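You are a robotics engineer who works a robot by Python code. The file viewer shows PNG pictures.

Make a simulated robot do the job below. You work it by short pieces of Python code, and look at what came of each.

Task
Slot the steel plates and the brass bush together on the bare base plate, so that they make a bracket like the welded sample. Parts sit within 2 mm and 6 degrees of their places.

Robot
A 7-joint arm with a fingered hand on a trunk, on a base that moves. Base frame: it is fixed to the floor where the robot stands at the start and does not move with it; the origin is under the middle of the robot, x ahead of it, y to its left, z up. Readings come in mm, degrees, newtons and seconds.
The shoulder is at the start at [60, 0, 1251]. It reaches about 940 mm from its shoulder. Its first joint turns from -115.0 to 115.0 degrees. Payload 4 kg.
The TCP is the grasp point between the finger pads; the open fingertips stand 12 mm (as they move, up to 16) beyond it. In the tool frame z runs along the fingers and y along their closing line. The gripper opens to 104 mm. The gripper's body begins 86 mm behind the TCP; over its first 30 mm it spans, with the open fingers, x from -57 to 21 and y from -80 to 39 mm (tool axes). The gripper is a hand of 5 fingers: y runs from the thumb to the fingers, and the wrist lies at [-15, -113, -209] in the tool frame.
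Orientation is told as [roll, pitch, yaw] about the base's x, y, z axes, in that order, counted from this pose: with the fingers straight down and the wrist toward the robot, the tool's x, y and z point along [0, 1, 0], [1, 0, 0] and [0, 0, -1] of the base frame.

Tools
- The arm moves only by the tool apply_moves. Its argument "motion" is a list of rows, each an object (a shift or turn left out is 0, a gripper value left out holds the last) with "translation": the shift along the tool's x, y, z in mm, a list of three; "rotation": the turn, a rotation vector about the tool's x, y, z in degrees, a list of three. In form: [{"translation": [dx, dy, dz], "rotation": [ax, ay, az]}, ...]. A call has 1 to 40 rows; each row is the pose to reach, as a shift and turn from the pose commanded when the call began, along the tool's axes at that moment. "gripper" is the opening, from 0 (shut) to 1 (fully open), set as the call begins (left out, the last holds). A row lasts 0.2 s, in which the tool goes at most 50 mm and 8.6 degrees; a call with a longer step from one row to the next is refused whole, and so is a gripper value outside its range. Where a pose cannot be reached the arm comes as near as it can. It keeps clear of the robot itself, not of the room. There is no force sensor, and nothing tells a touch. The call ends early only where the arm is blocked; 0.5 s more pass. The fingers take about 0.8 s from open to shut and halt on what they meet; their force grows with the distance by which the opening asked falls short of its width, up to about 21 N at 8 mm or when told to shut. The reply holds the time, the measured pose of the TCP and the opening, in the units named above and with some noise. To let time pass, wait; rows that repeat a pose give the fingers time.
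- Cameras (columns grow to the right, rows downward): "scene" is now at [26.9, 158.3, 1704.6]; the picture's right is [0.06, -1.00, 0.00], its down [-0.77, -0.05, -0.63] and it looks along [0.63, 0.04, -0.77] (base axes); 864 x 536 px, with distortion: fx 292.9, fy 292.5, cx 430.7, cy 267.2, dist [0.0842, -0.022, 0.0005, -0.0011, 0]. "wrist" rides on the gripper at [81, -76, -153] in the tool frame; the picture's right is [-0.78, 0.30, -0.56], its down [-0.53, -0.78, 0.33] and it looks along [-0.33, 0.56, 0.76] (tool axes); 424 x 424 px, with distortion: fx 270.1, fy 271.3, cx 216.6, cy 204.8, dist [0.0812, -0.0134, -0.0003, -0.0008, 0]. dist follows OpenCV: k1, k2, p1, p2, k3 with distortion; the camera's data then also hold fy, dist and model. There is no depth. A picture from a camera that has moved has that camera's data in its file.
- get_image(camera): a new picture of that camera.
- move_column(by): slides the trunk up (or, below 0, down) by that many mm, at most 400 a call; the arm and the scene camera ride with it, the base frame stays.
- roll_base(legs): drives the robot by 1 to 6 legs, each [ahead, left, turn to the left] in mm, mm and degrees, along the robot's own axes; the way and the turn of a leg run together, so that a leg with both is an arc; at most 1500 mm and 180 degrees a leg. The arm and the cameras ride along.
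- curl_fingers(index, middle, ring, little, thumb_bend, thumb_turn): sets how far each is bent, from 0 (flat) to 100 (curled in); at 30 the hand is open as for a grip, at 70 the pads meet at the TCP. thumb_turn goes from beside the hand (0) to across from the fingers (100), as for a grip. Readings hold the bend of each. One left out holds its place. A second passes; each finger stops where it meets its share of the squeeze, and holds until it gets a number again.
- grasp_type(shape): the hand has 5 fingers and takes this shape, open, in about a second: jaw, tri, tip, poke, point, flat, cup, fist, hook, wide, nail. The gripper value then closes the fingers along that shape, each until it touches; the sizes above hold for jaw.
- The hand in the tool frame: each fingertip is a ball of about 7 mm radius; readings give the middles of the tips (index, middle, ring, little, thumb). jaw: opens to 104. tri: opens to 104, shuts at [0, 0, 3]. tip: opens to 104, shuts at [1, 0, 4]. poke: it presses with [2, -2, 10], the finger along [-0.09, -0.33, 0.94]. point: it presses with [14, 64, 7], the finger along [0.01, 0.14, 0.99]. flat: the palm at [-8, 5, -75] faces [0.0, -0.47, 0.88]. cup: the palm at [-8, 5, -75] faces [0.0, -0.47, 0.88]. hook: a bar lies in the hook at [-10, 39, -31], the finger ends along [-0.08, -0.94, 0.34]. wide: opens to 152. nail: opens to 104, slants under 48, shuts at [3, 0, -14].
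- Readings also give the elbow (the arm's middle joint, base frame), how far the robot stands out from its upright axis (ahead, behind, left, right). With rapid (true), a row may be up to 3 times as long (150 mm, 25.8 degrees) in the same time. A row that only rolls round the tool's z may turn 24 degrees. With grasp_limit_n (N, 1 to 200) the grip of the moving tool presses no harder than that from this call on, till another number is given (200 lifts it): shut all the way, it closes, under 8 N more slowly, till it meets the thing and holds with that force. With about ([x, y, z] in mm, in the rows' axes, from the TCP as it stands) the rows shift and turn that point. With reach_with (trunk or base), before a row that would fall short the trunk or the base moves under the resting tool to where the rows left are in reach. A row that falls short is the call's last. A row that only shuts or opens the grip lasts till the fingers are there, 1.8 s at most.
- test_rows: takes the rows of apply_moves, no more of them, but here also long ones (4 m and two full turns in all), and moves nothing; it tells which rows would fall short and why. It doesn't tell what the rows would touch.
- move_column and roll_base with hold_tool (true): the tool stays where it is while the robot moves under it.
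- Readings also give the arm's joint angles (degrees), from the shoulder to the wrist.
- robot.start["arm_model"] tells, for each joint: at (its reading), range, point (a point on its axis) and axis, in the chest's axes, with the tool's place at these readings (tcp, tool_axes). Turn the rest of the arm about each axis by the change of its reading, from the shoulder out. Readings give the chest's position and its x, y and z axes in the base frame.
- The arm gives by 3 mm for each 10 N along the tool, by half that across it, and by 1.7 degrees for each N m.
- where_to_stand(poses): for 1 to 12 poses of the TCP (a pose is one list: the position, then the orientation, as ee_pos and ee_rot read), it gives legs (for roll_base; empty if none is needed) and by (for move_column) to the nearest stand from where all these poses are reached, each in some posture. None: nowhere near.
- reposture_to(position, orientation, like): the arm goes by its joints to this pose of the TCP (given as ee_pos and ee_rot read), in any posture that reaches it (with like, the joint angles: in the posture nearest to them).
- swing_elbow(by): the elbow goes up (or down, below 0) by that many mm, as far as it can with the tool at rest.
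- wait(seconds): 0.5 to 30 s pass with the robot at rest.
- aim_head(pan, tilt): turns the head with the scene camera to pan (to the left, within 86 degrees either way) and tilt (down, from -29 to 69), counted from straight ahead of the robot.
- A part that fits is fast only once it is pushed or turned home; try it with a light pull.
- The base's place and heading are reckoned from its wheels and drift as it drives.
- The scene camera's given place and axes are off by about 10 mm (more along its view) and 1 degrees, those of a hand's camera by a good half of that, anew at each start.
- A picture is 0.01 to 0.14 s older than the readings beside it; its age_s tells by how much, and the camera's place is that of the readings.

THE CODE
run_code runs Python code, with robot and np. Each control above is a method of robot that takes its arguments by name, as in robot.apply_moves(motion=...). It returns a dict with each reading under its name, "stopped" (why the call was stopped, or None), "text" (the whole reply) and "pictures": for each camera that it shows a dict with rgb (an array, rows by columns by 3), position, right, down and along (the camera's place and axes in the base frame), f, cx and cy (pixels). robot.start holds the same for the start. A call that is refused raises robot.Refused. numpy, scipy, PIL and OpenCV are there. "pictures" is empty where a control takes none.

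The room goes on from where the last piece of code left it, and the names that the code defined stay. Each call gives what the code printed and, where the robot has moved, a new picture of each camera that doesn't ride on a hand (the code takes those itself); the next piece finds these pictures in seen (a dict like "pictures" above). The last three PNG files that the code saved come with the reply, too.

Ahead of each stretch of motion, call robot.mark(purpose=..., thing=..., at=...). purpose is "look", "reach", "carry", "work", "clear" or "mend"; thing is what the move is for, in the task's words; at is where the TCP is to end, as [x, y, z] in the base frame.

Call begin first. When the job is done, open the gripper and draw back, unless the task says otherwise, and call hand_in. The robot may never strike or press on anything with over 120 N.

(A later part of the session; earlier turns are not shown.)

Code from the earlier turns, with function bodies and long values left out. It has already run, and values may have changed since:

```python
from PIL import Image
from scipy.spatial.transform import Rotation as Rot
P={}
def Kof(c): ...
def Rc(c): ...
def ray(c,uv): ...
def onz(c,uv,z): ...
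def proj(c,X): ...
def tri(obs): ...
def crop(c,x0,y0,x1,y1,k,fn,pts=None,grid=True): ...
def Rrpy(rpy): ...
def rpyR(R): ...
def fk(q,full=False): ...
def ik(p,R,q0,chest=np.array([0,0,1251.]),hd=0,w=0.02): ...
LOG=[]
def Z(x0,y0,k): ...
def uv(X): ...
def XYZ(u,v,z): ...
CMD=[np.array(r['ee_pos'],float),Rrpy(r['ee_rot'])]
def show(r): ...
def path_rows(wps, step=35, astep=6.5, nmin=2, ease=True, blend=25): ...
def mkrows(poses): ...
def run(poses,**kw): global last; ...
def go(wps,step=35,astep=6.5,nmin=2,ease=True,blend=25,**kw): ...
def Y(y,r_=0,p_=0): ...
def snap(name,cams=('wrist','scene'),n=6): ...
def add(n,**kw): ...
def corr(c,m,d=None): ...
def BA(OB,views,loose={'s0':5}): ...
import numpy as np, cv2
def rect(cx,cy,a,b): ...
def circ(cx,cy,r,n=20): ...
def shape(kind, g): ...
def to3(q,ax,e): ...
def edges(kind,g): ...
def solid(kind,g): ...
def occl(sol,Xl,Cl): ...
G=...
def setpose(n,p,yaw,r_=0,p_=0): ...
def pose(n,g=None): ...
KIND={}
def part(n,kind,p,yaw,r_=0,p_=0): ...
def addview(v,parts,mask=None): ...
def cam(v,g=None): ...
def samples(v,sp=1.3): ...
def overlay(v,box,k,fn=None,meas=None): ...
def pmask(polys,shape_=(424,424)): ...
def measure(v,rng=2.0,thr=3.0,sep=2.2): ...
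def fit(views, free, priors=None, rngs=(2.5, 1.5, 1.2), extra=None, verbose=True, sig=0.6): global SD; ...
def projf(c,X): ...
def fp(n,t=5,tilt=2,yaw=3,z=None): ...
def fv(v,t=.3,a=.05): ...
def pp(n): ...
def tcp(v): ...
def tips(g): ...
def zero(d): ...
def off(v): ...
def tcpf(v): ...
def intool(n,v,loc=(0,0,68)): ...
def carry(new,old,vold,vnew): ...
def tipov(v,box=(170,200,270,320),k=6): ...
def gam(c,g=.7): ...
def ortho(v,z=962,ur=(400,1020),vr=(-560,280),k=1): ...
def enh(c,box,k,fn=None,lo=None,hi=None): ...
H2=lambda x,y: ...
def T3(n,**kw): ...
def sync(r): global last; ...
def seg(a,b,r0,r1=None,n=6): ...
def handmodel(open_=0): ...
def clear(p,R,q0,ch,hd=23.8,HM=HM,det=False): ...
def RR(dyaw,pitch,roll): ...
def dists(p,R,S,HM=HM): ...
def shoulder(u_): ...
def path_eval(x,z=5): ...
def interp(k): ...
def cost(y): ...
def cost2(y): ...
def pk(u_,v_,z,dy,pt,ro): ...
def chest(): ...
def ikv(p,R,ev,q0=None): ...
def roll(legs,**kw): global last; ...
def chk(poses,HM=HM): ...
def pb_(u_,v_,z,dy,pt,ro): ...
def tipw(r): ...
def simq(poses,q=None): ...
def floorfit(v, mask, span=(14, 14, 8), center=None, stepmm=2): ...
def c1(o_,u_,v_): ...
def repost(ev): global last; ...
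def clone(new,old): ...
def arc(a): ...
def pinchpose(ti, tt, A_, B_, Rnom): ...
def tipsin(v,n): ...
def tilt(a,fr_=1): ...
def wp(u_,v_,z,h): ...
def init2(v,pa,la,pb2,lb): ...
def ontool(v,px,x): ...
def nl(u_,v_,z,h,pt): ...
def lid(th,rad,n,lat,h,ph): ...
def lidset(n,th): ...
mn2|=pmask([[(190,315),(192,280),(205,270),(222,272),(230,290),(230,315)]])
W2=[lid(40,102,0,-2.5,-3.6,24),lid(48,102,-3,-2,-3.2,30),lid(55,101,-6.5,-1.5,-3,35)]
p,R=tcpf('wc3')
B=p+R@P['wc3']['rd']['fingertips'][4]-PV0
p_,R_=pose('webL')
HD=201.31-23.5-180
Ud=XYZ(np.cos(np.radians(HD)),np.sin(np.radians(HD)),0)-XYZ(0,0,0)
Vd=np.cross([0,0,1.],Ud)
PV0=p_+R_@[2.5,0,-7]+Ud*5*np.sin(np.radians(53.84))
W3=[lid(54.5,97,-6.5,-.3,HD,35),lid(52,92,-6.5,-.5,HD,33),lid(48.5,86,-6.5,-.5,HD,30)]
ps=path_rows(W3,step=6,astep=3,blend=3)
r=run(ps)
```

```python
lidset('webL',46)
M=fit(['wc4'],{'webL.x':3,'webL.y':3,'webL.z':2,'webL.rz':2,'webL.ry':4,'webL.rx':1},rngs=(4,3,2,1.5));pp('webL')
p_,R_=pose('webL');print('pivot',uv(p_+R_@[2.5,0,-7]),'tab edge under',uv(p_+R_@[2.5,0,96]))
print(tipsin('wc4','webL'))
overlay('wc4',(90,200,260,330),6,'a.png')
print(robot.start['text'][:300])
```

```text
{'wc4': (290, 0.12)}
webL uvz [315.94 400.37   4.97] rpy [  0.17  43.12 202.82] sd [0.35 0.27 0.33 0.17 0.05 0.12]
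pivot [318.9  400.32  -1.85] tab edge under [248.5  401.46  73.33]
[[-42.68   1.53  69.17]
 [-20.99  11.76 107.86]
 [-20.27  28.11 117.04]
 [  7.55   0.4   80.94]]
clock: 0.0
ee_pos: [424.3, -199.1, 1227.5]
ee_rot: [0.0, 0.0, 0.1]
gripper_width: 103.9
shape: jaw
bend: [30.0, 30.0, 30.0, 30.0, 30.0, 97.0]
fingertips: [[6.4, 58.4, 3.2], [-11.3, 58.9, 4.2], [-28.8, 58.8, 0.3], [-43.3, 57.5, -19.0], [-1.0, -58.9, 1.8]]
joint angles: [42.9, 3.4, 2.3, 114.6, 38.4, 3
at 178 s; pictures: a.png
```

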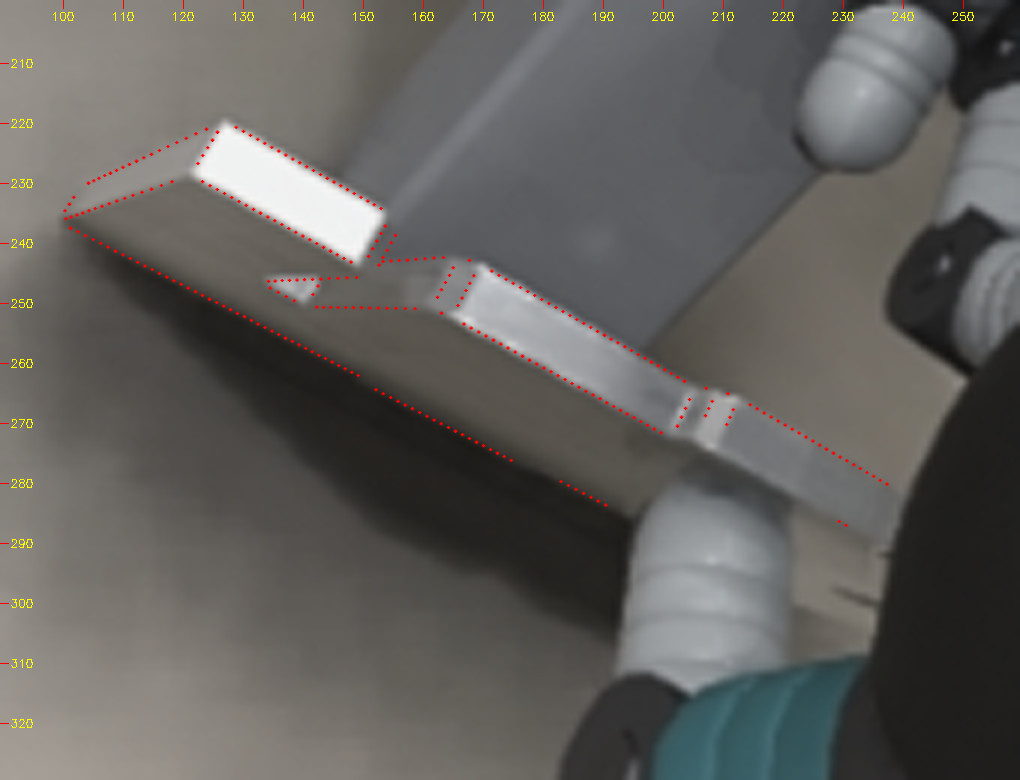

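```python
robot.mark(purpose="mend",thing="web plate (steel plate) on the floor",at=list(CMD[0]))
r=run([(CMD[0],CMD[1])],gripper=0,grasp_limit_n=7)
snap('c5',['wrist'])
print(r['fingertips'],r['bend'])
lidset('webL',60);G['webL.rz']=201.5;addview('wc5',['webL'],mn2)
overlay('wc5',(40,100,320,380),3.4,'a.png')
```

```text
t 180.8 stop None uvz [284.81 397.72  61.8 ] rot [0.2, -30.0, 21.2] w 0.2 | cmd [285.26 398.55  61.66] [ -0.   -30.    21.31] q [-15.9, 78.8, -5.0, 82.8, 18.2, -48.0, -0.8]
[[4.9, 0.8, -14.1], [-8.7, -3.3, -58.3], [-25.0, -5.8, -65.0], [-36.0, -7.1, -69.4], [2.7, -14.9, -15.9]] [77.0, 100.0, 100.0, 100.0, 50.0, 100.0]
at 181 s; pictures: scene, a.png
```

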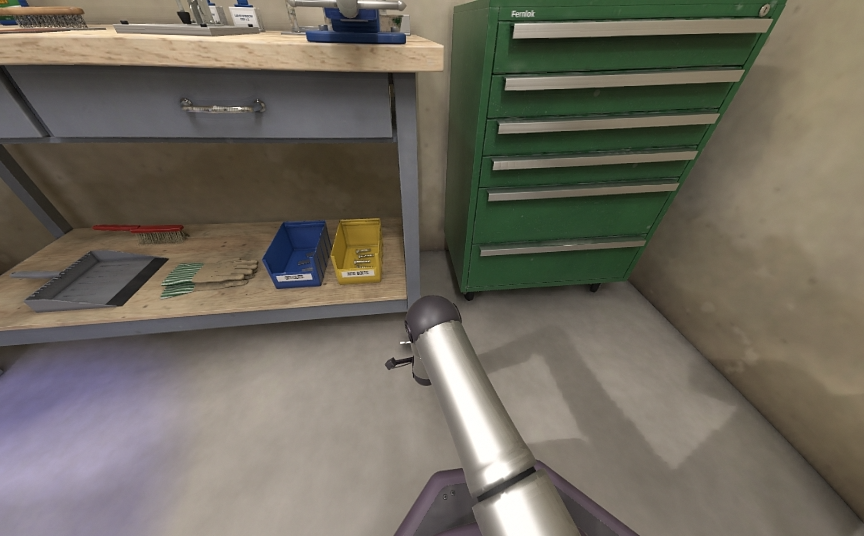

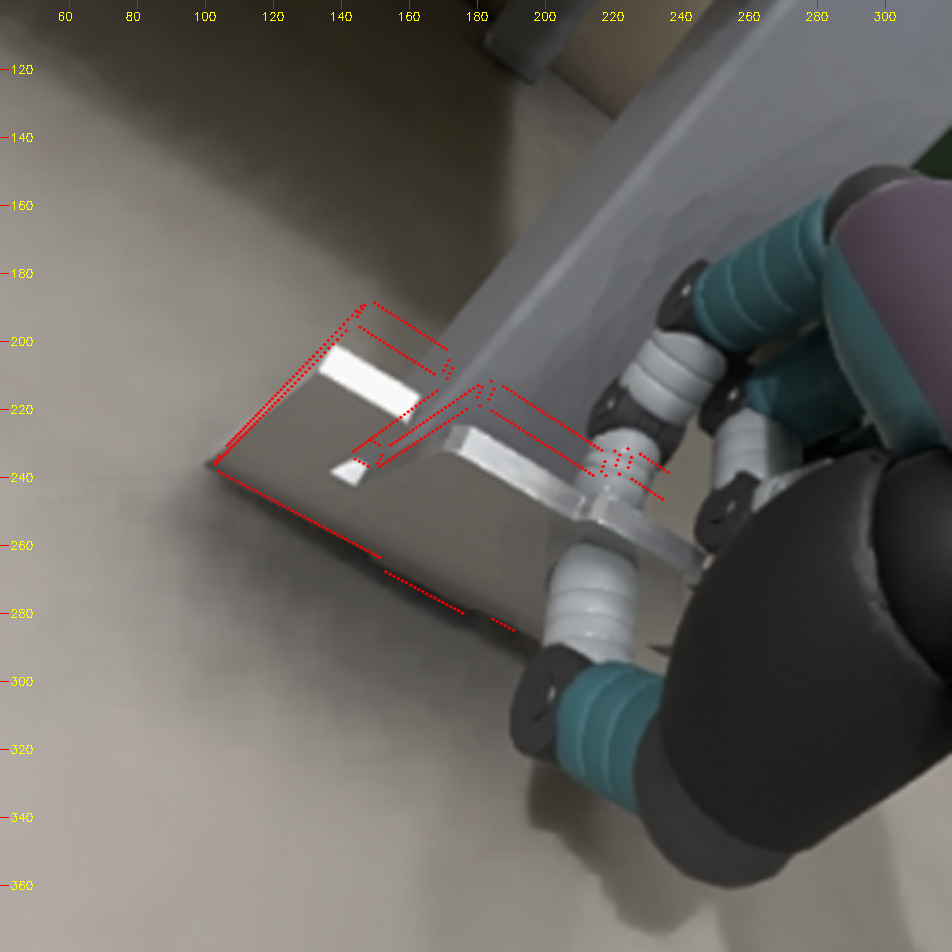

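```python
mpin=pmask([[(188,340),(190,292),(200,288),(200,266),(206,258),(222,257),(229,266),(229,292),(246,262),(243,240),(236,232),(232,245),(212,240),(213,215),(235,178),(300,140),(423,140),(423,423),(300,423),(230,365)]])
lidset('webL',54.5);G['webL.rz']=202;addview('wc5',['webL'],mpin)
M=fit(['wc5'],{'webL.x':3,'webL.y':3,'webL.z':2,'webL.rz':2,'webL.ry':4,'webL.rx':1},rngs=(4,3,2,1.5));pp('webL')
p_,R_=pose('webL');print('pivot',uv(p_+R_@[2.5,0,-7]),'tab edge under',uv(p_+R_@[2.5,0,96]))
print(tipsin('wc5','webL'))
overlay('wc5',(90,180,270,320),5.5,'a.png')
```

```text
{'wc5': (294, 0.12)}
webL uvz [315.91 400.84   7.62] rpy [ -0.05  35.81 202.84] sd [0.46 0.28 0.45 0.16 0.08 0.13]
pivot [317.98 400.82   0.48] tab edge under [257.71 401.43  84.01]
[[ -9.68  -3.36  77.07]
 [ -9.86   9.58 121.65]
 [ -7.68  25.73 128.82]
 [  5.79  -1.57  80.51]]
at 181 s; pictures: a.png
```

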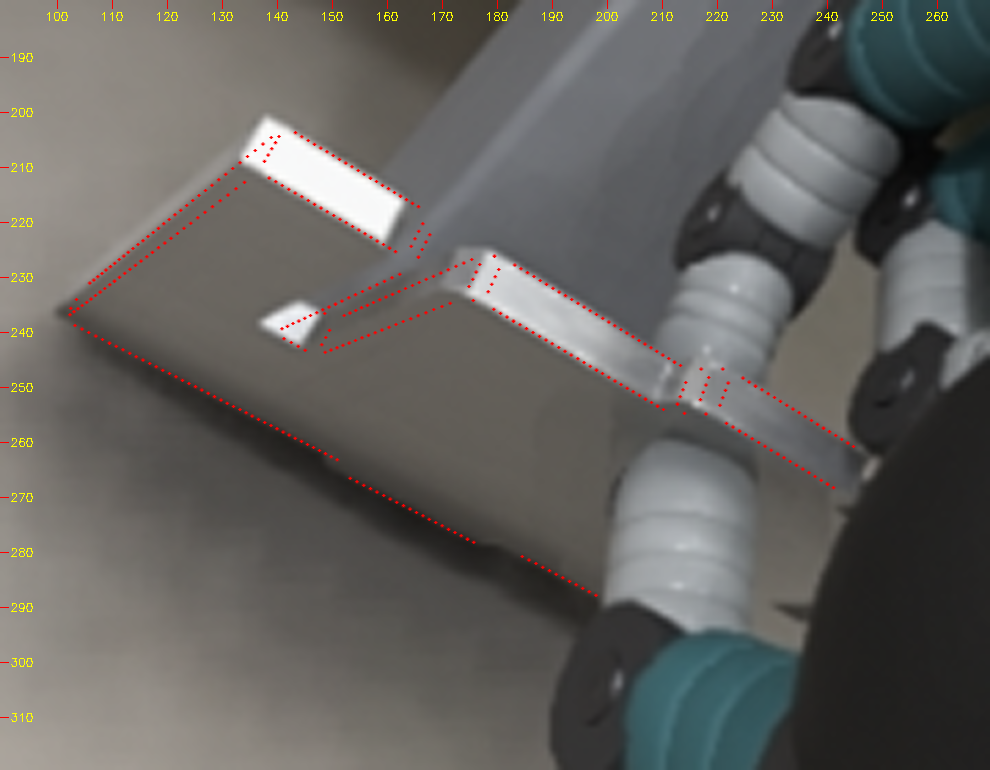

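```python
def score(v,n):
    im=cv2.GaussianBlur(P[v]['rgbf'].mean(2),(0,0),.7);o=samples(v)[n]
    from scipy.ndimage import map_coordinates as mc
    f=lambda d:mc(im,(o['q']+o['n']*d)[:,::-1].T,order=1)
    g=abs(f(.6)-f(-.6));return float(np.mean(np.sqrt(np.minimum(g,25))))
def shift(n,d=(0,0,0),rv=(0,0,0),about=(0,0,0)):
    p,R=pose(n);R2=R@Rot.from_rotvec(rv,degrees=True).as_matrix();p2=p+R@np.array(about,float)-R2@np.array(about,float)+R@np.array(d,float);e=Rot.from_matrix(R2).as_euler('xyz',degrees=True)
    e[2]=G[n+'.rz']+(e[2]-G[n+'.rz']+180)%360-180
    setpose(n,p2,e[2],e[0],e[1])
def mfit(v,n,starts,free=None,rngs=(3,2,1.5),verbose=True):
    clone('_s',n);res=[];free=free or fp(n,4,3,3)
    for s in starts:
        clone(n,'_s');shift(n,*s)
        try: fit([v],free,rngs=rngs,verbose=False)
        except Exception as e: continue
        res.append((score(v,n),{k:G[k] for k in free}))
    res.sort(key=lambda x:-x[0]);G.update(res[0][1]);fit([v],free,rngs=(1.5,),verbose=verbose)
    if verbose: print('scores',[round(x[0],2) for x in res]);pp(n)
mfit('wc5','webL',[((0,dy,dz),) for dy in(-4,-2,0,2) for dz in(-2,0,2)])
print(tipsin('wc5','webL'))
p_,R_=pose('webL');print('pivot',uv(p_+R_@[2.5,0,-7]))
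overlay('wc5',(90,180,270,320),5.5,'a.png')
```

```text
{'wc5': (348, 0.09)}
scores [3.72, 3.72, 3.72, 3.72, 3.72, 3.43, 3.21, 3.2, 3.2, 3.2, 3.2, 3.2]
webL uvz [316.74 402.35   6.88] rpy [  0.05  35.7  202.78] sd [0.31 0.28 0.32 0.16 0.06 0.12]
[[ -9.3   -1.67  78.17]
 [ -9.39  11.37 122.73]
 [ -7.22  27.54 129.85]
 [  6.19   0.14  81.57]]
pivot [318.79 402.32  -0.26]
at 181 s; pictures: a.png
```

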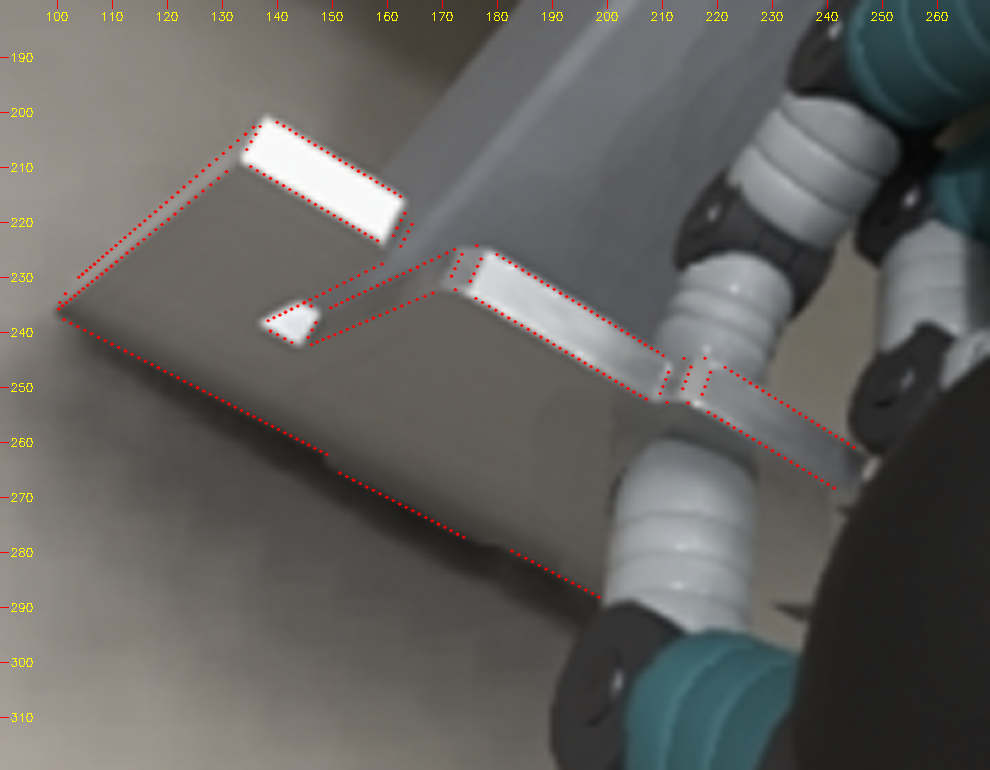

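```python
PN=np.array([3.8,-7,-15.])  # pinch point in the tool
def pn(u_,v_,z,h,pt): R=RR(h,pt,0);return XYZ(u_,v_,z)-R@PN,R
print(uv(CMD[0]+CMD[1]@PN))
W=[pn(262,402,78.5,HD,-23),pn(256,402,85,HD,-14),pn(250,402,89,HD,-6),pn(245,402,96,HD,0)]
ps=path_rows(W,step=7,astep=4,blend=3);chk(ps);print(len(ps))
robot.mark(purpose="mend",thing="web plate (steel plate) on the floor",at=list(W[-1][0]))
r=run(ps,grasp_limit_n=14)
snap('c6',['wrist'])
print(r['fingertips'],r['bend'])
carry('webH','webL','wc5','wc6') if 'wc6_0' in G else None
addview('wc6',['webH'],mpin);carry('webH','webL','wc5','wc6')
overlay('wc6',(40,100,320,380),3.4,'a.png')
```

```text
[271.86 402.87  71.15]
{'legF': 18, 'rail': 27}
10
t 183.4 stop None uvz [251.95 398.38  80.3 ] rot [0.4, 0.2, 21.3] w 0.2 | cmd [251.85 397.94  81.  ] [ 0.    0.   21.31] q [-16.5, 67.6, -9.5, 80.4, 23.3, -3.7, -5.8]
[[4.1, 2.2, -12.8], [-9.2, -2.5, -59.0], [-24.7, -5.4, -64.8], [-36.3, -5.1, -70.6], [2.8, -13.4, -15.7]] [77.0, 100.0, 100.0, 100.0, 50.0, 100.0]
at 183 s; pictures: scene, a.png
```

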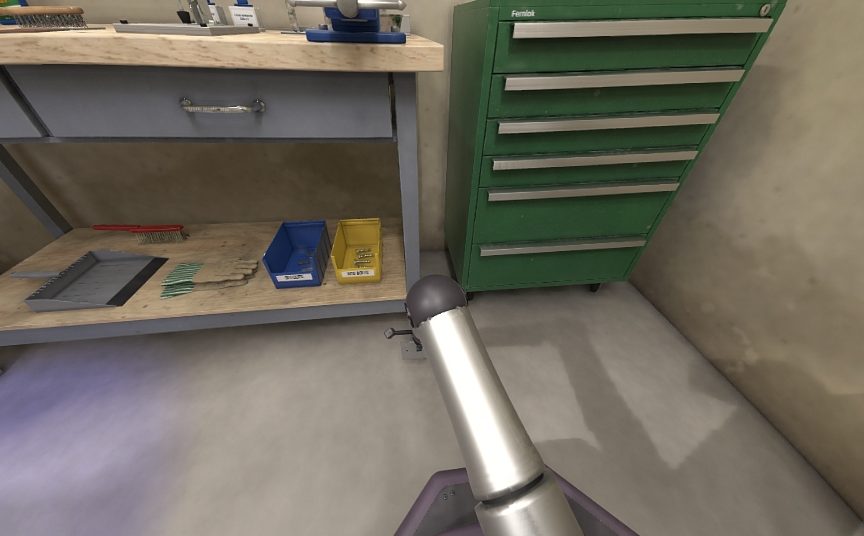

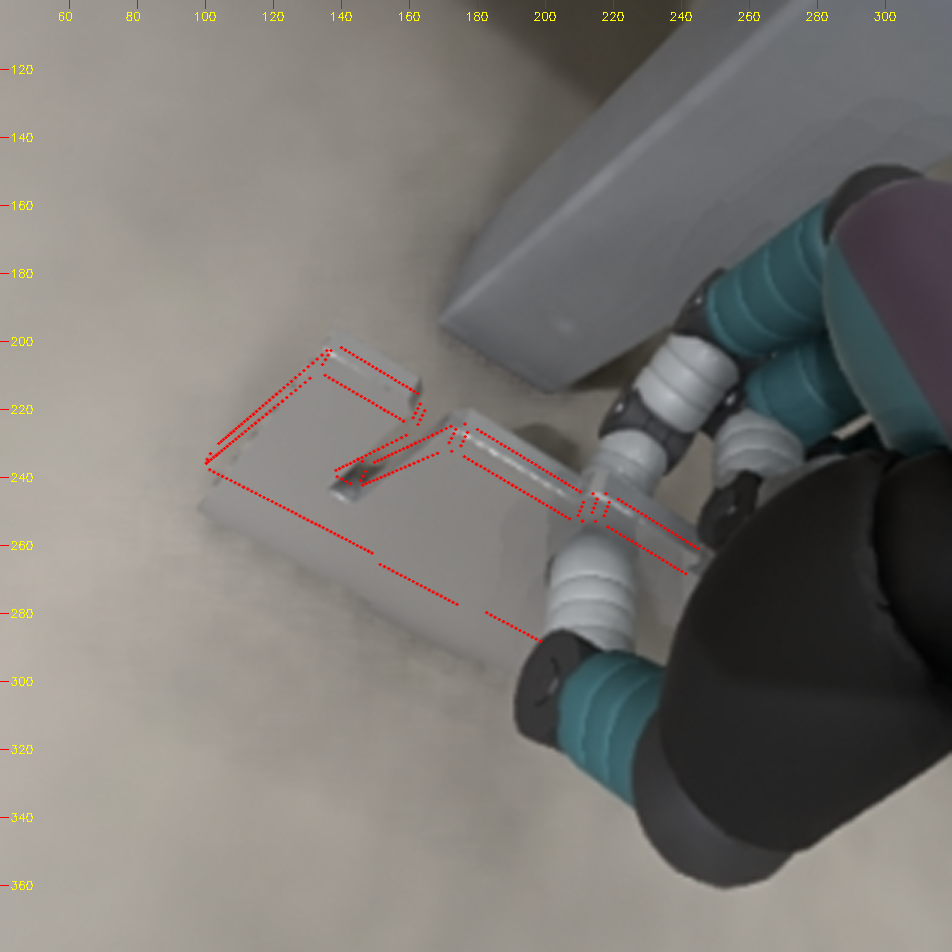

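```python
shift('webH',(-1.2,0,0),(0,-7,0),(0,0,80))
mfit('wc6','webH',[((0,dy,dz),(0,a,0),(0,0,80)) for dy in(-1.5,1.5) for dz in(-2,0) for a in(-2,0,2)])
print(tipsin('wc6','webH'));print(intool('webH','wc6',(0,0,80)))
last=robot.wait(seconds=5);snap('c7',['wrist']);print(last['fingertips'],last['clock'])
addview('wc7',['webH2'],mpin);carry('webH2','webH','wc6','wc7');mfit('wc7','webH2',[((0,0,dz),) for dz in(-2,0)]);print(intool('webH2','wc7',(0,0,80)))
a=overlay('wc6',(90,180,270,320),3);b=enh(P['wc7'],(90,180,270,320),3)
d=np.clip(128+4*(P['wc7']['rgbf']-P['wc6']['rgbf']),0,255).astype(np.uint8);c=crop(d,90,180,270,320,3,None)
Image.fromarray(np.vstack([np.hstack([a,b]),np.hstack([c,c*0])])).save('a.png')
```

```text
{'wc6': (274, 0.19)}
scores [2.4, 2.39, 2.37, 2.37, 2.3, 2.3, 2.23, 2.13, 2.1, 2.08, 2.07, 2.05]
webH uvz [242.49 399.92  15.93] rpy [   2.71   -2.02 -159.32] sd [0.37 0.29 0.75 0.25 0.21 0.21]
[[ -9.86  -0.66  77.46]
 [ -3.85  15.13 122.72]
 [ -0.95  30.94 127.59]
 [  5.81   0.95  79.78]]
(array([  3.69,  -7.58, -15.68]), array([  3.05,  -1.82, 179.32]))
[[5.7, 1.9, -13.0], [-9.2, -2.5, -59.0], [-24.7, -5.4, -64.8], [-36.3, -5.1, -70.6], [1.6, -13.2, -15.1]] 188.4
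{'wc7': (187, 0.22)}
scores [1.88, 1.67]
webH2 uvz [243.26 398.52   3.14] rpy [   0.98   -5.8  -153.37] sd [0.76 0.57 2.18 0.51 0.38 0.36]
(array([ 1.96, -0.75, -1.33]), array([   1.18,   -5.63, -174.73]))
at 188 s; pictures: scene, a.png
```

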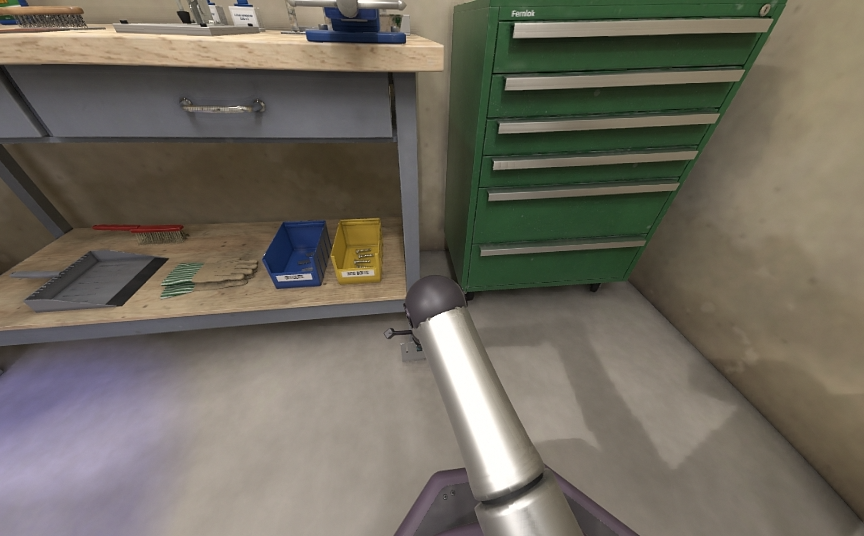

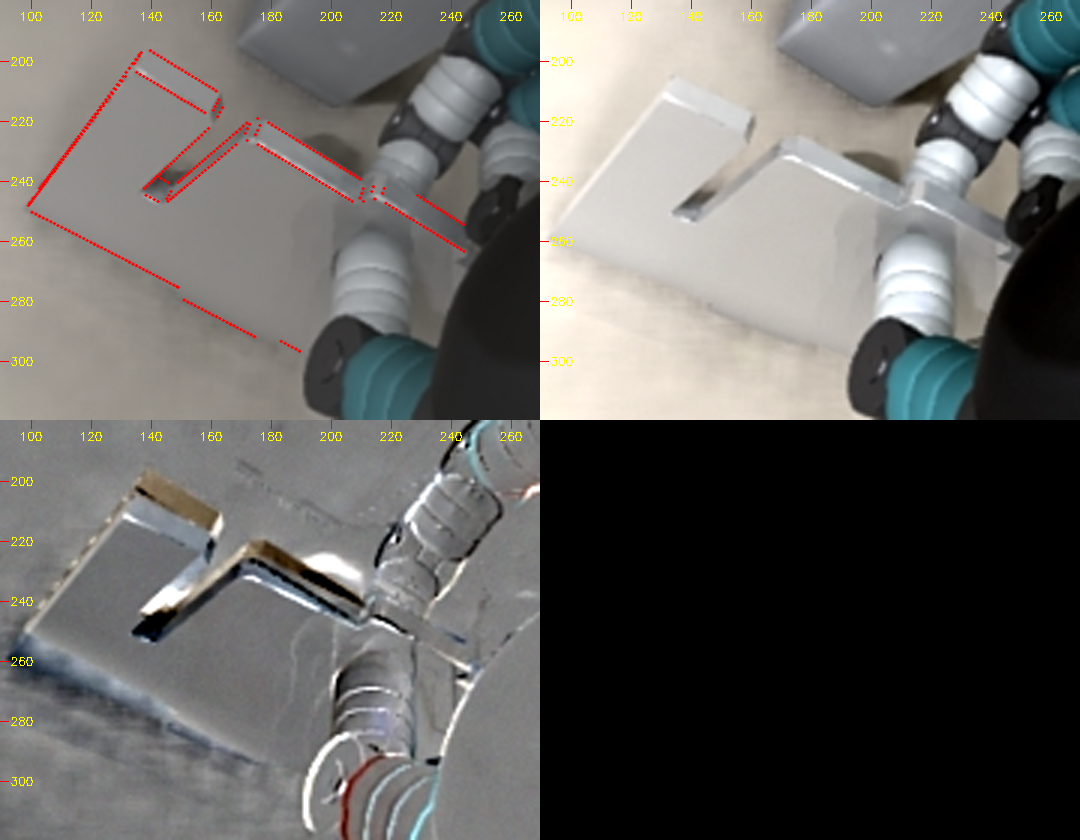

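```python
snap('c8',['wrist'])
carry('webH2','webH','wc6','wc7')
mfit('wc7','webH2',[((0,0,dz),(0,a,b),(0,0,80)) for dz in(-2,0) for a in(-3,0) for b in(4,7,10)],free=fp('webH2',2,3,3));print(intool('webH2','wc7',(0,0,80)));print(tipsin('wc7','webH2'))
addview('wc8',['webH3'],mpin);carry('webH3','webH2','wc7','wc8');mfit('wc8','webH3',[((0,0,0),(0,0,b),(0,0,80)) for b in(0,2,4)],free=fp('webH3',2,3,3));print(intool('webH3','wc8',(0,0,80)))
a=overlay('wc7',(85,180,265,320),3);b=overlay('wc8',(85,180,265,320),3)
d=np.clip(128+4*(P['wc8']['rgbf']-P['wc7']['rgbf']),0,255).astype(np.uint8);c=crop(d,85,180,265,320,3,None)
Image.fromarray(np.vstack([np.hstack([a,b]),np.hstack([c,enh(P['wc8'],(85,180,265,320),3)])])).save('a.png')
rr=robot.get_image(camera='wrist');print(rr['text'][:700])
```

```text
{'wc7': (255, 0.17)}
scores [2.41, 2.41, 2.4, 2.39, 2.34, 2.34, 2.32, 2.32, 2.23, 1.81, 1.76, 1.75]
webH2 uvz [239.9  398.    16.57] rpy [   2.51   -3.59 -153.93] sd [0.34 0.31 0.74 0.3  0.19 0.22]
(array([  3.15,  -7.37, -14.91]), array([   2.71,   -3.41, -175.28]))
[[ -9.55  -1.84  78.74]
 [ -1.21  14.79 123.59]
 [  3.29  30.24 128.41]
 [  5.94   1.06  79.78]]
{'wc8': (258, 0.16)}
scores [2.4, 2.4, 2.34]
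webH3 uvz [239.88 397.99  16.65] rpy [   2.54   -3.57 -153.96] sd [0.33 0.31 0.74 0.29 0.19 0.22]
(array([  3.18,  -7.42, -14.99]), array([   2.74,   -3.39, -175.32]))
taken
at 188 s; pictures: a.png
```

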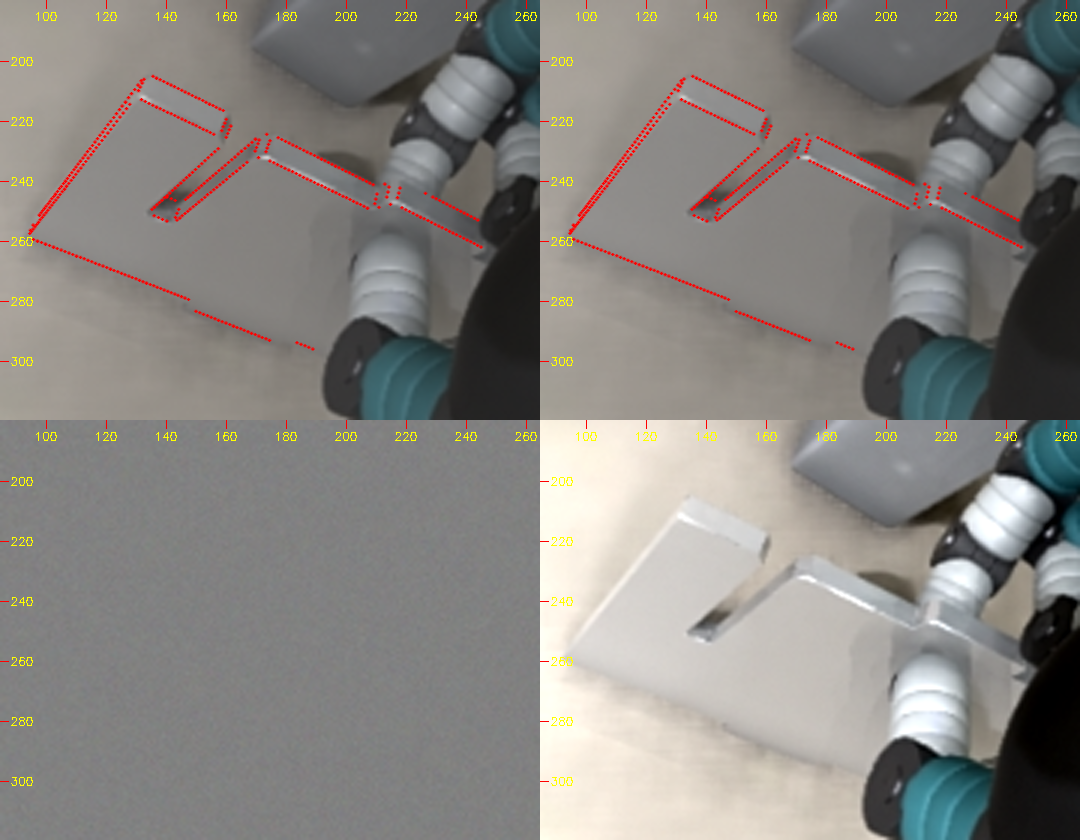

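```python
last=robot.wait(seconds=8);snap('c9',['wrist']);print(last['fingertips'],last['clock'])
addview('wc9',['webH3'],mpin);carry('webH3','webH2','wc7','wc9');mfit('wc9','webH3',[((0,0,dz),(0,0,b),(0,0,80)) for dz in(-2,0) for b in(0,3,6,9)],free=fp('webH3',2,3,3));print(intool('webH3','wc9',(0,0,80)));print(tipsin('wc9','webH3'))
a=overlay('wc7',(85,180,265,320),3);b=overlay('wc9',(85,180,265,320),3)
d=np.clip(128+4*(P['wc9']['rgbf']-P['wc7']['rgbf']),0,255).astype(np.uint8);c=crop(d,85,180,265,320,3,None)
Image.fromarray(np.vstack([np.hstack([a,b]),np.hstack([c,enh(P['wc9'],(85,180,265,320),3)])])).save('a.png')
```

```text
[[5.0, 2.1, -13.5], [-9.2, -2.5, -59.0], [-24.7, -5.4, -64.8], [-36.3, -5.1, -70.6], [1.1, -13.8, -14.3]] 196.4
{'wc9': (269, 0.22)}
scores [2.37, 2.36, 2.34, 2.33, 2.32, 1.85, 1.43, 1.41]
webH3 uvz [238.49 396.67  16.29] rpy [   2.93   -3.95 -154.08] sd [0.33 0.31 0.74 0.29 0.19 0.24]
(array([  2.46,  -8.23, -14.57]), array([   3.14,   -3.78, -175.43]))
[[-10.55  -1.73  79.72]
 [ -1.85  14.51 123.92]
 [  2.65  30.01 128.59]
 [  5.63   0.88  79.31]]
at 196 s; pictures: scene, a.png
```

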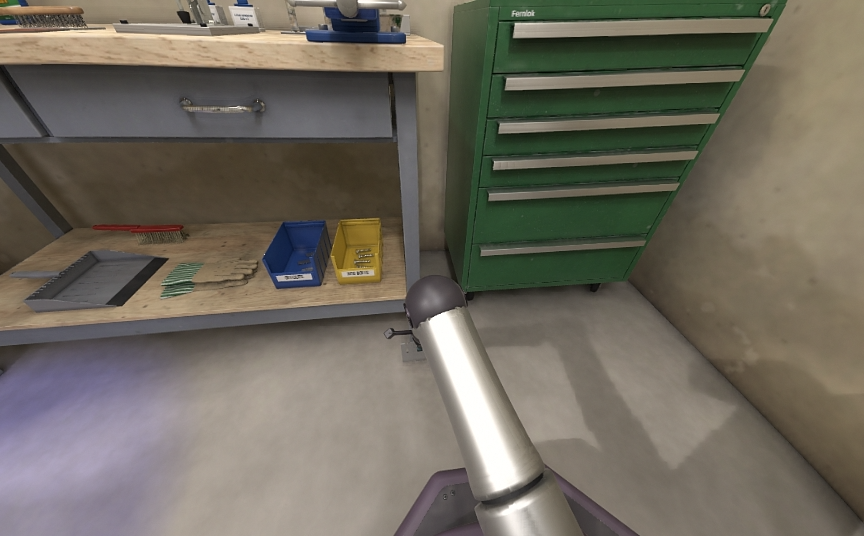

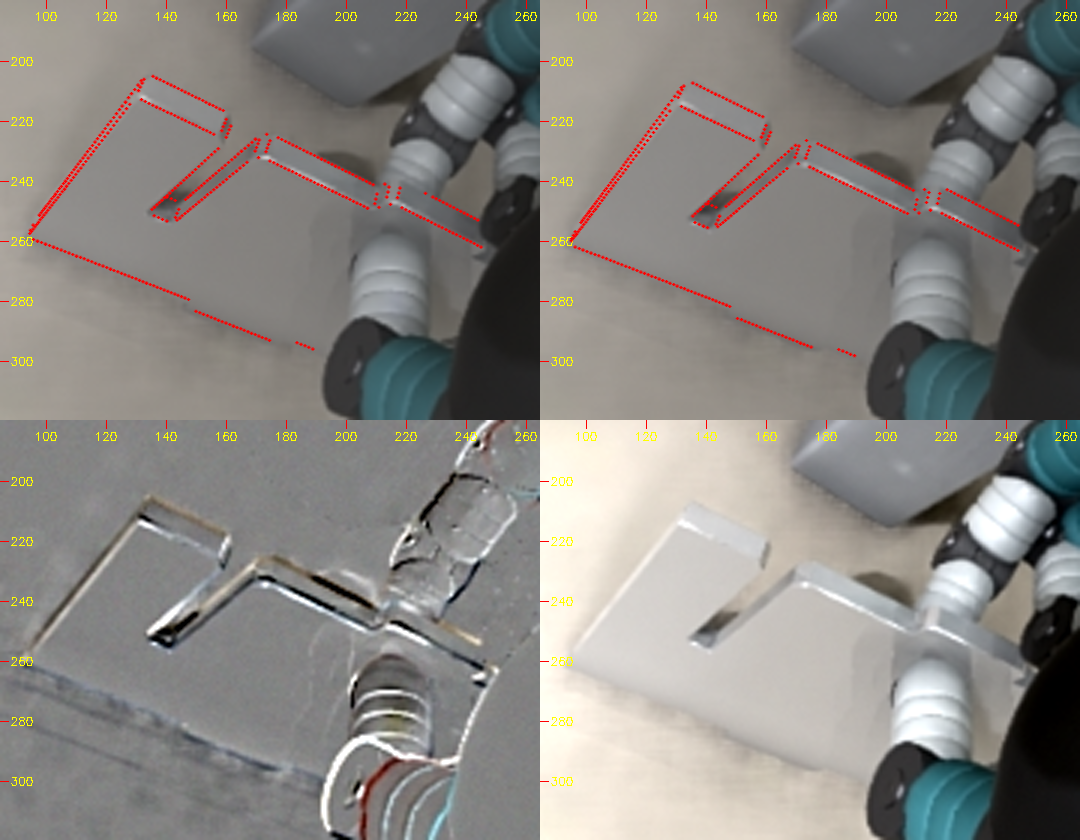

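```python
for i,(p,R,r_) in enumerate(LOG[:12]): print(i,r_['clock'],uv(p),rpyR(R).round(1),r_['joint angles'],uv(np.array(r_['elbow'])),r_['robot x, y, heading'],r_['gripper_width'],r_['chest position'][2])
print(robot.start['arm_model'])
print(list(P.keys()))
```

```text
0 5.5 [ 640. -170. 1150.] [ 0.  0. 22.] [26.7, 22.4, 6.9, 105.2, 32.7, 20.9, -50.4] [ 267.05  -82.75 1573.  ] [90.9, 25.9, 20.0] 36.8 1251.6
1 7.0 [ 765. -163. 1112.] [ 0.   0.  20.2] [12.9, 40.7, -2.0, 82.5, 26.2, 22.7, -35.4] [ 370.31  -78.25 1514.5 ] [90.9, 25.9, 20.0] 36.8 1250.9
2 8.6 [ 789.76 -169.19 1048.33] [ 0.   0.  20.2] [14.7, 50.5, 1.0, 77.2, 26.6, 17.8, -37.5] [ 407.34  -97.41 1473.9 ] [90.9, 25.9, 20.0] 25.4 1250.9
3 10.5 [ 789.76 -169.19 1048.33] [ 0.   0.  20.2] [14.7, 50.5, 1.1, 77.3, 26.7, 17.7, -37.5] [ 407.34  -97.41 1473.9 ] [90.9, 25.9, 20.0] 0.2 1250.9
4 14.9 [ 648.49   28.96 1096.51] [ 0.   0.  23.8] [-15.9, 25.4, -9.8, 112.9, 13.9, 5.3, -8.7] [ 298.07   19.68 1567.5 ] [90.9, 25.9, 20.0] 0.2 1251.2
5 17.9 [ 775. -166. 1115.] [ 0.   0.  20.2] [15.5, 42.2, 2.3, 79.6, 18.7, 23.1, -29.6] [ 371.01  -90.44 1512.4 ] [90.8, 25.9, 20.0] 25.3 1250.6
6 21.4 [ 480. -330. 1230.] [0. 0. 5.] [51.8, 8.7, 1.7, 108.1, 35.0, 36.9, -58.5] [ 180.24  -58.2  1596.8 ] [90.9, 25.9, 20.0] 25.3 1251.4
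7 33.6 [ 170.  285. 1150.] [ 0.   0.  23.5] [5.4, 12.6, 2.9, 119.5, 4.6, 11.0, -6.8] [-206.27  277.46 1593.  ] [-425.0, 126.3, 23.8] 25.3 1251.1
8 49.4 [200.45 262.64  34.29] [-30.    8.   63.5] [-8.3, 68.7, -10.4, 106.5, -8.8, -35.1, -34.2] [ 39.21 334.18 581.4 ] [-425.0, 126.3, 23.8] 0.0 452.5
9 55.8 [689.46 268.89  31.97] [-28.  -10.   39.5] [-0.9, 75.7, 0.6, 86.7, 17.7, -37.0, -42.1] [419.55 302.82 538.1 ] [-96.6, 281.1, 23.5] 0.0 451.7
10 58.2 [760.47 236.29  12.16] [-30.  -10.   39.5] [-0.1, 83.6, -2.8, 67.8, 20.2, -26.6, -45.6] [430.14 299.09 491.8 ] [-96.6, 281.1, 23.5] 0.0 451.9
11 60.8 [694.52 273.12  11.19] [-28.  -10.   39.5] [-1.2, 79.8, 1.0, 82.8, 18.2, -37.6, -42.9] [425.8  306.43 517.  ] [-96.6, 281.1, 23.5] 0.0 452.8
{'at': [42.92, 3.38, 2.26, 114.57, 38.4, 38.93, -66.18], 'range': [[-112.0, 112.0], [-18.0, 155.0], [-147.0, 147.0], [2.0, 152.0], [-164.0, 164.0], [-115.0, 115.0], [-172.0, 172.0]], 'point': [[59.2, -0.2, -99.8], [59.2, -0.2, 0.2], [63.6, -4.4, 105.0], [74.0, -14.3, 349.6], [149.2, -78.6, 297.1], [308.9, -215.5, 185.7], [351.1, -215.4, 129.8]], 'axis': [[0.0007, 0.0001, -1.0], [0.681, 0.7322, 0.0006], [0.0425, -0.0403, 0.9983], [0.6517, 0.7585, 0.0029], [0.6711, -0.5748, -0.4682], [0.7303, 0.4037, 0.5511], [0.6023, 0.0001, -0.7983]], 'slides': [False, False, False, False, False, False, False], 'tcp': [422.5, -200.4, -23.5], 'tool_axes': [[0.0001, 1.0, 0.0002], [1.0, -0.0001, 0.0006], [0.0006, 0.0002, -1.0]]}
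['s0', 'w0', 'w1', 's1', 'w2', 's2', 'w3', 's3', 'w4', 'w5', 'w6', 's6', 'w7', 's7', 'w8', 's8', 's9a', 's9b', 'w10', 's10', 'w11', 's11', 'w12', 's12', 'w13', 's13', 'w14', 's14', 'w15', 'w16', 'w17', 'w18', 'w19', 'w20', 'w21', 'w22', 'w23', 's23', 'w24', 's24', 'w25', 's25', 'w26', 'w27', 'w28', 'w29', 'w30', 'w31', 'w32', 'w33', 'w34', 'w35', 'w36', 'w37', 'w38', 'w39', 'w40', 'w41', 'w42', 's42', 'w43', 'w44', 'w45', 'w46', 'w47', 'w48', 'wc0', 'sc0', 'wc1', 'wc2', 'wc3', 'wc4', 'wc5', 'wc6', 'wc7', 'wc8', 'wc9']
at 196 s; pictures: none, as the robot has not moved
```

```python
W=[(XYZ(215,375,150),RR(-2.2,0,0)),(XYZ(120,280,385),RR(-4,0,0))]
ps=path_rows(W,step=24,blend=30);chk(ps);print(len(ps),simq(ps[::2]))
robot.mark(purpose="mend",thing="web plate (steel plate), back up from the floor",at=list(W[-1][0]))
r=run(ps)
snap('c10',['wrist']);print(r['fingertips'],uv(np.array(r['elbow'])))
def held(v,new,old,vold,mask=None,starts=None,loc=(0,0,80),fr=(2,3,3)):
    addview(v,[new],mpin if mask is None else mask);carry(new,old,vold,v)
    mfit(v,new,starts or [((0,0,dz),(0,a,b),loc) for dz in(0,-2) for a in(-2,2) for b in(-3,0,3)],free=fp(new,*fr));print('in tool',intool(new,v,loc));print(tipsin(v,new)[[0,3]])
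held('wc10','webH4','webH3','wc9')
overlay('wc10',(70,160,290,330),4,'a.png')
```

```text
{'legF': 28, 'rail': 28}
20 (array([-11.7,  14.1, -17.4, 110.8,  13. ,  19. , -10.9]), [array([-55., 392., 585.]), array([-62., 385., 604.]), array([-78., 374., 638.]), array([-102.,  361.,  673.]), array([-130.,  349.,  705.]), array([-161.,  338.,  732.]), array([-196.,  330.,  755.]), array([-232.,  323.,  773.]), array([-264.,  318.,  785.]), array([-280.,  315.,  789.])])
t 200.8 stop None uvz [119.74 277.9  383.7 ] rot [0.2, 0.0, 19.6] w 0.2 | cmd [120. 280. 385.] [ 0.   0.  19.5] q [-8.8, 13.7, -14.7, 110.8, 12.4, 19.3, -10.9]
[[5.0, 2.1, -13.5], [-9.2, -2.5, -59.0], [-24.7, -5.4, -64.8], [-36.3, -5.1, -70.6], [2.0, -13.9, -14.0]] [-281.17  308.83  786.5 ]
{'wc10': (303, 0.16)}
scores [2.92, 2.92, 2.91, 2.91, 2.91, 2.89, 2.88, 2.88, 1.94, 1.89, 1.76, 1.71]
webH4 uvz [105.48 277.53 318.95] rpy [   2.67   -4.37 -157.02] sd [0.22 0.25 0.77 0.26 0.13 0.16]
in tool (array([  2.28,  -7.88, -13.41]), array([   2.86,   -4.18, -176.8 ]))
[[-10.08  -2.12  80.93]
 [  6.05  -0.05  80.15]]
at 201 s; pictures: scene, a.png
```

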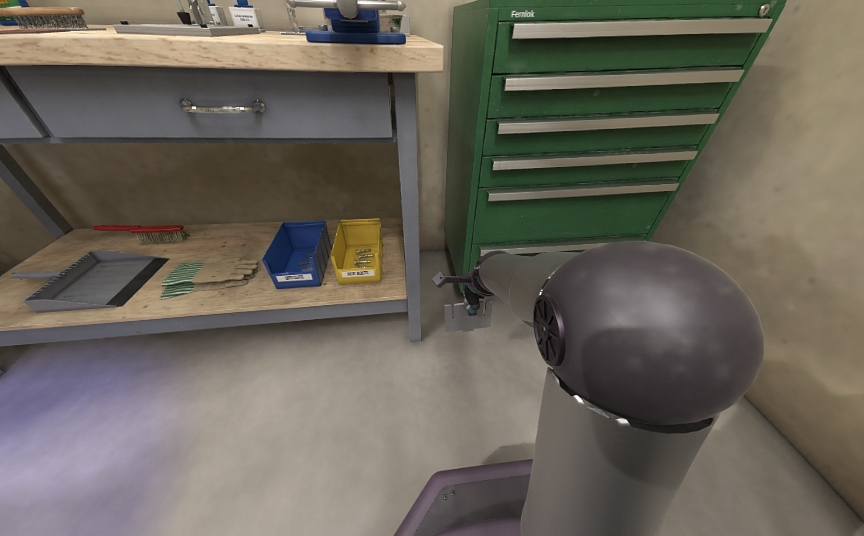

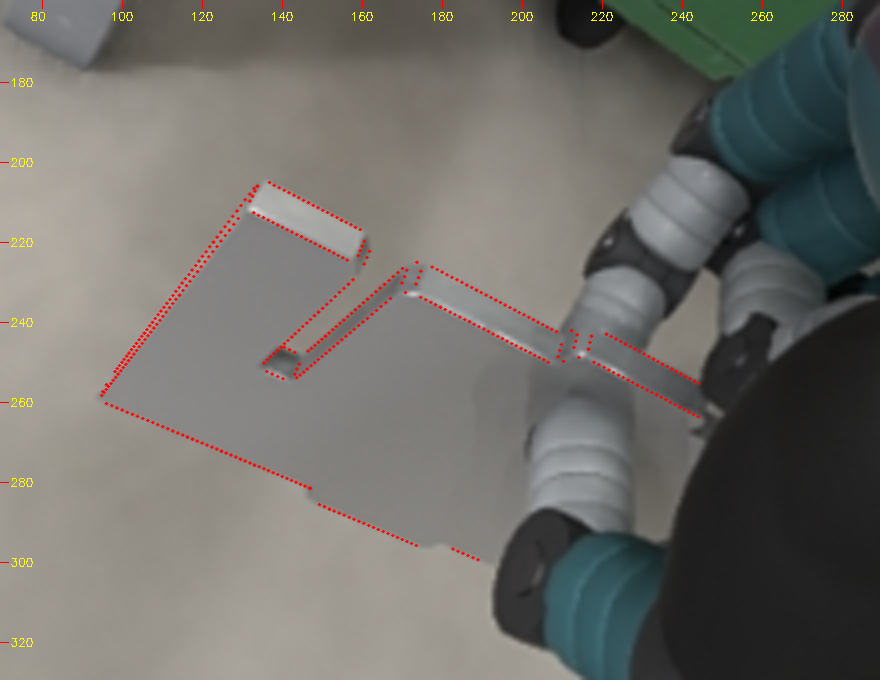

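```python
robot.mark(purpose="mend",thing="web plate (steel plate), back up from the floor",at=list(CMD[0]+[0,0,800]))
sync(robot.move_column(by=400))
snap('c11',['wrist']);print(last['fingertips'])
held('wc11','webH5','webH4','wc10')
overlay('wc11',(0,0,424,424),2.3,'a.png')
```

```text
t 206.3 stop None uvz [119.65 277.94 783.2 ] rot [0.2, 0.1, 19.6] w 0.2 | cmd [119.65 277.94 783.2 ] [ 0.2  0.1 19.6] q [-9.9, 13.5, -16.0, 110.6, 12.8, 19.8, -11.2]
base uv [-421.94  297.31    0.  ] 23.5 chest z 846.7 elbow [-284.16  311.99 1184.8 ] out [593.0, 276.0, 276.0, 276.0]
[[4.3, 1.8, -14.2], [-9.2, -2.5, -59.0], [-24.7, -5.4, -64.8], [-36.3, -5.1, -70.6], [2.0, -13.9, -14.0]]
{'wc11': (309, 0.11)}
scores [3.69, 3.68, 3.68, 3.68, 3.68, 3.67, 3.67, 3.67, 3.66, 3.65, 2.84, 2.07]
webH5 uvz [104.36 276.61 718.31] rpy [   2.83   -4.41 -157.88] sd [0.22 0.2  0.71 0.19 0.12 0.13]
in tool (array([  2.51,  -8.18, -14.06]), array([   2.95,   -4.22, -177.53]))
[[-10.01  -1.31  80.95]
 [  5.72   0.24  79.5 ]]
at 206 s; pictures: scene, a.png
```

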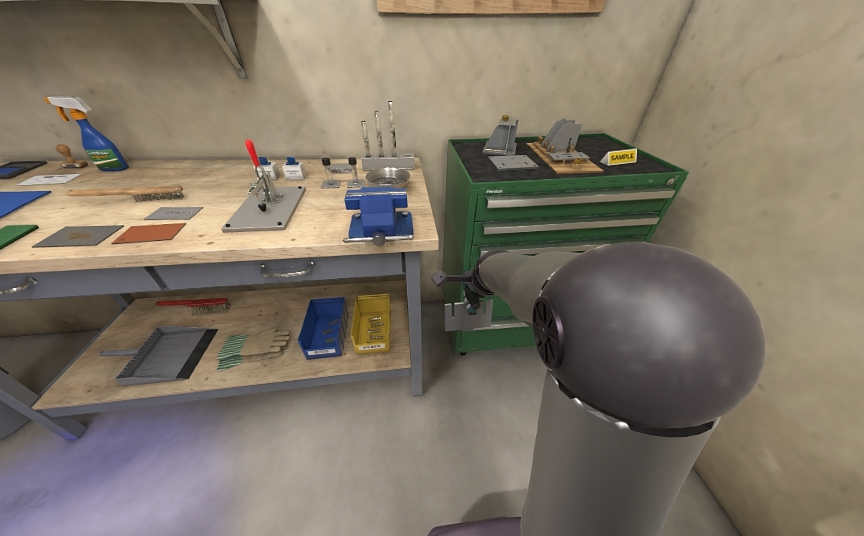

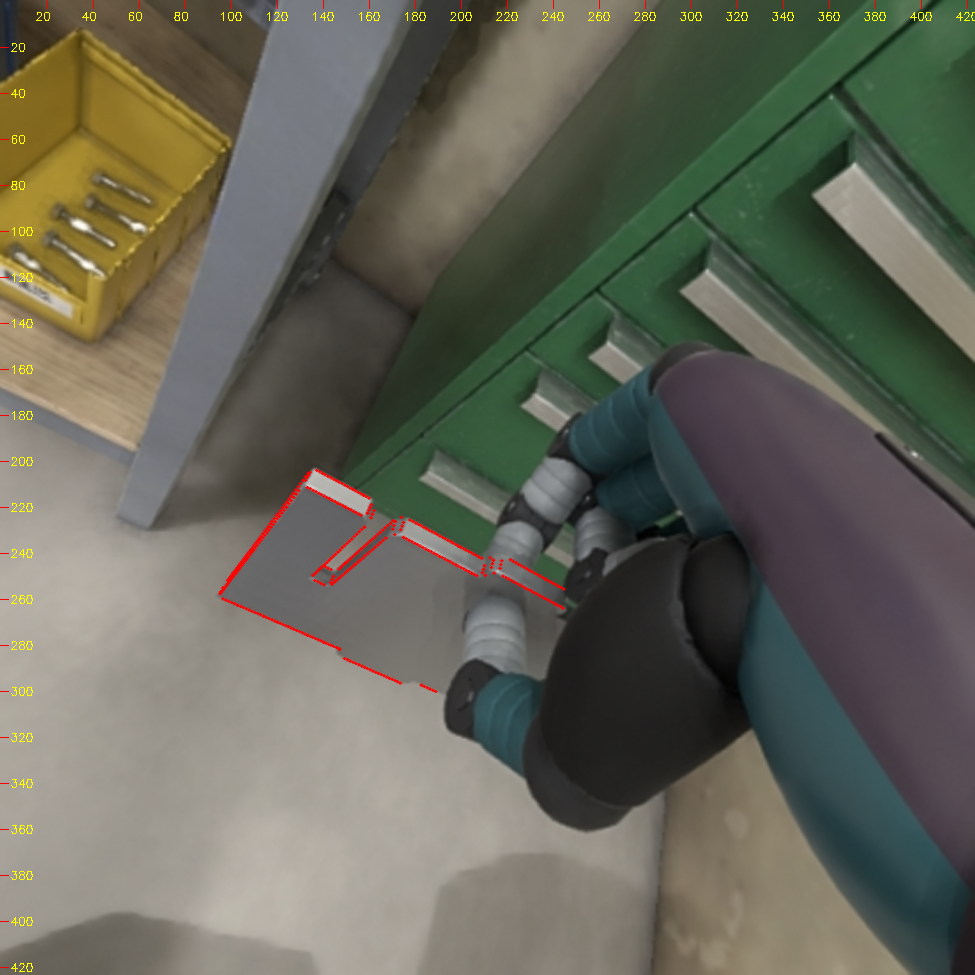

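```python
sync(robot.move_column(by=400))
snap('c12',['wrist','scene']);print(last['fingertips'])
held('wc12','webH6','webH5','wc11')
addview('sc12',['base0' if 'base0' in KIND else 'base','ga0','gb0','top0'],None)
print(KIND)
overlay('sc12',(440,190,680,330),4,'a.png')
```

```text
t 211.7 stop None uvz [ 120.69  278.58 1182.6 ] rot [0.2, 0.0, 19.6] w 0.2 | cmd [ 120.69  278.58 1182.6 ] [ 0.2  0.  19.6] q [-10.4, 13.6, -16.6, 110.6, 13.3, 19.8, -11.6]
base uv [-421.94  297.31    0.  ] 23.5 chest z 1247.0 elbow [-280.37  313.94 1588.9 ] out [593.0, 276.0, 276.0, 276.0]
[[4.3, 1.8, -14.2], [-9.2, -2.5, -59.0], [-24.7, -5.4, -64.8], [-36.3, -5.1, -70.6], [2.0, -13.9, -14.0]]
{'wc12': (307, 0.14)}
scores [3.66, 3.66, 3.65, 3.64, 3.64, 3.64, 3.64, 3.64, 3.63, 3.63, 3.63, 2.75]
webH6 uvz [ 105.33  276.57 1118.07] rpy [   2.78   -4.84 -156.92] sd [0.21 0.28 0.67 0.25 0.11 0.15]
in tool (array([  2.28,  -7.86, -13.32]), array([   2.93,   -4.65, -176.6 ]))
[[-9.66 -1.35 81.74]
 [ 6.08 -0.07 80.2 ]]
{'web0': 'web', 'ga0': 'gus', 'gb0': 'gus', 'top0': 'top', 'base': 'base', 'bush0': 'bush', 'web5': 'web', 'web6': 'web', 'webF': 'web', 'webFb': 'web', 'webFa': 'web', 'tmp': 'web', 'webL': 'web', '_s': 'web', 'webH': 'web', 'webH2': 'web', 'webH3': 'web', 'webH4': 'web', 'webH5': 'web', 'webH6': 'web'}
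at 212 s; pictures: scene, a.png
```

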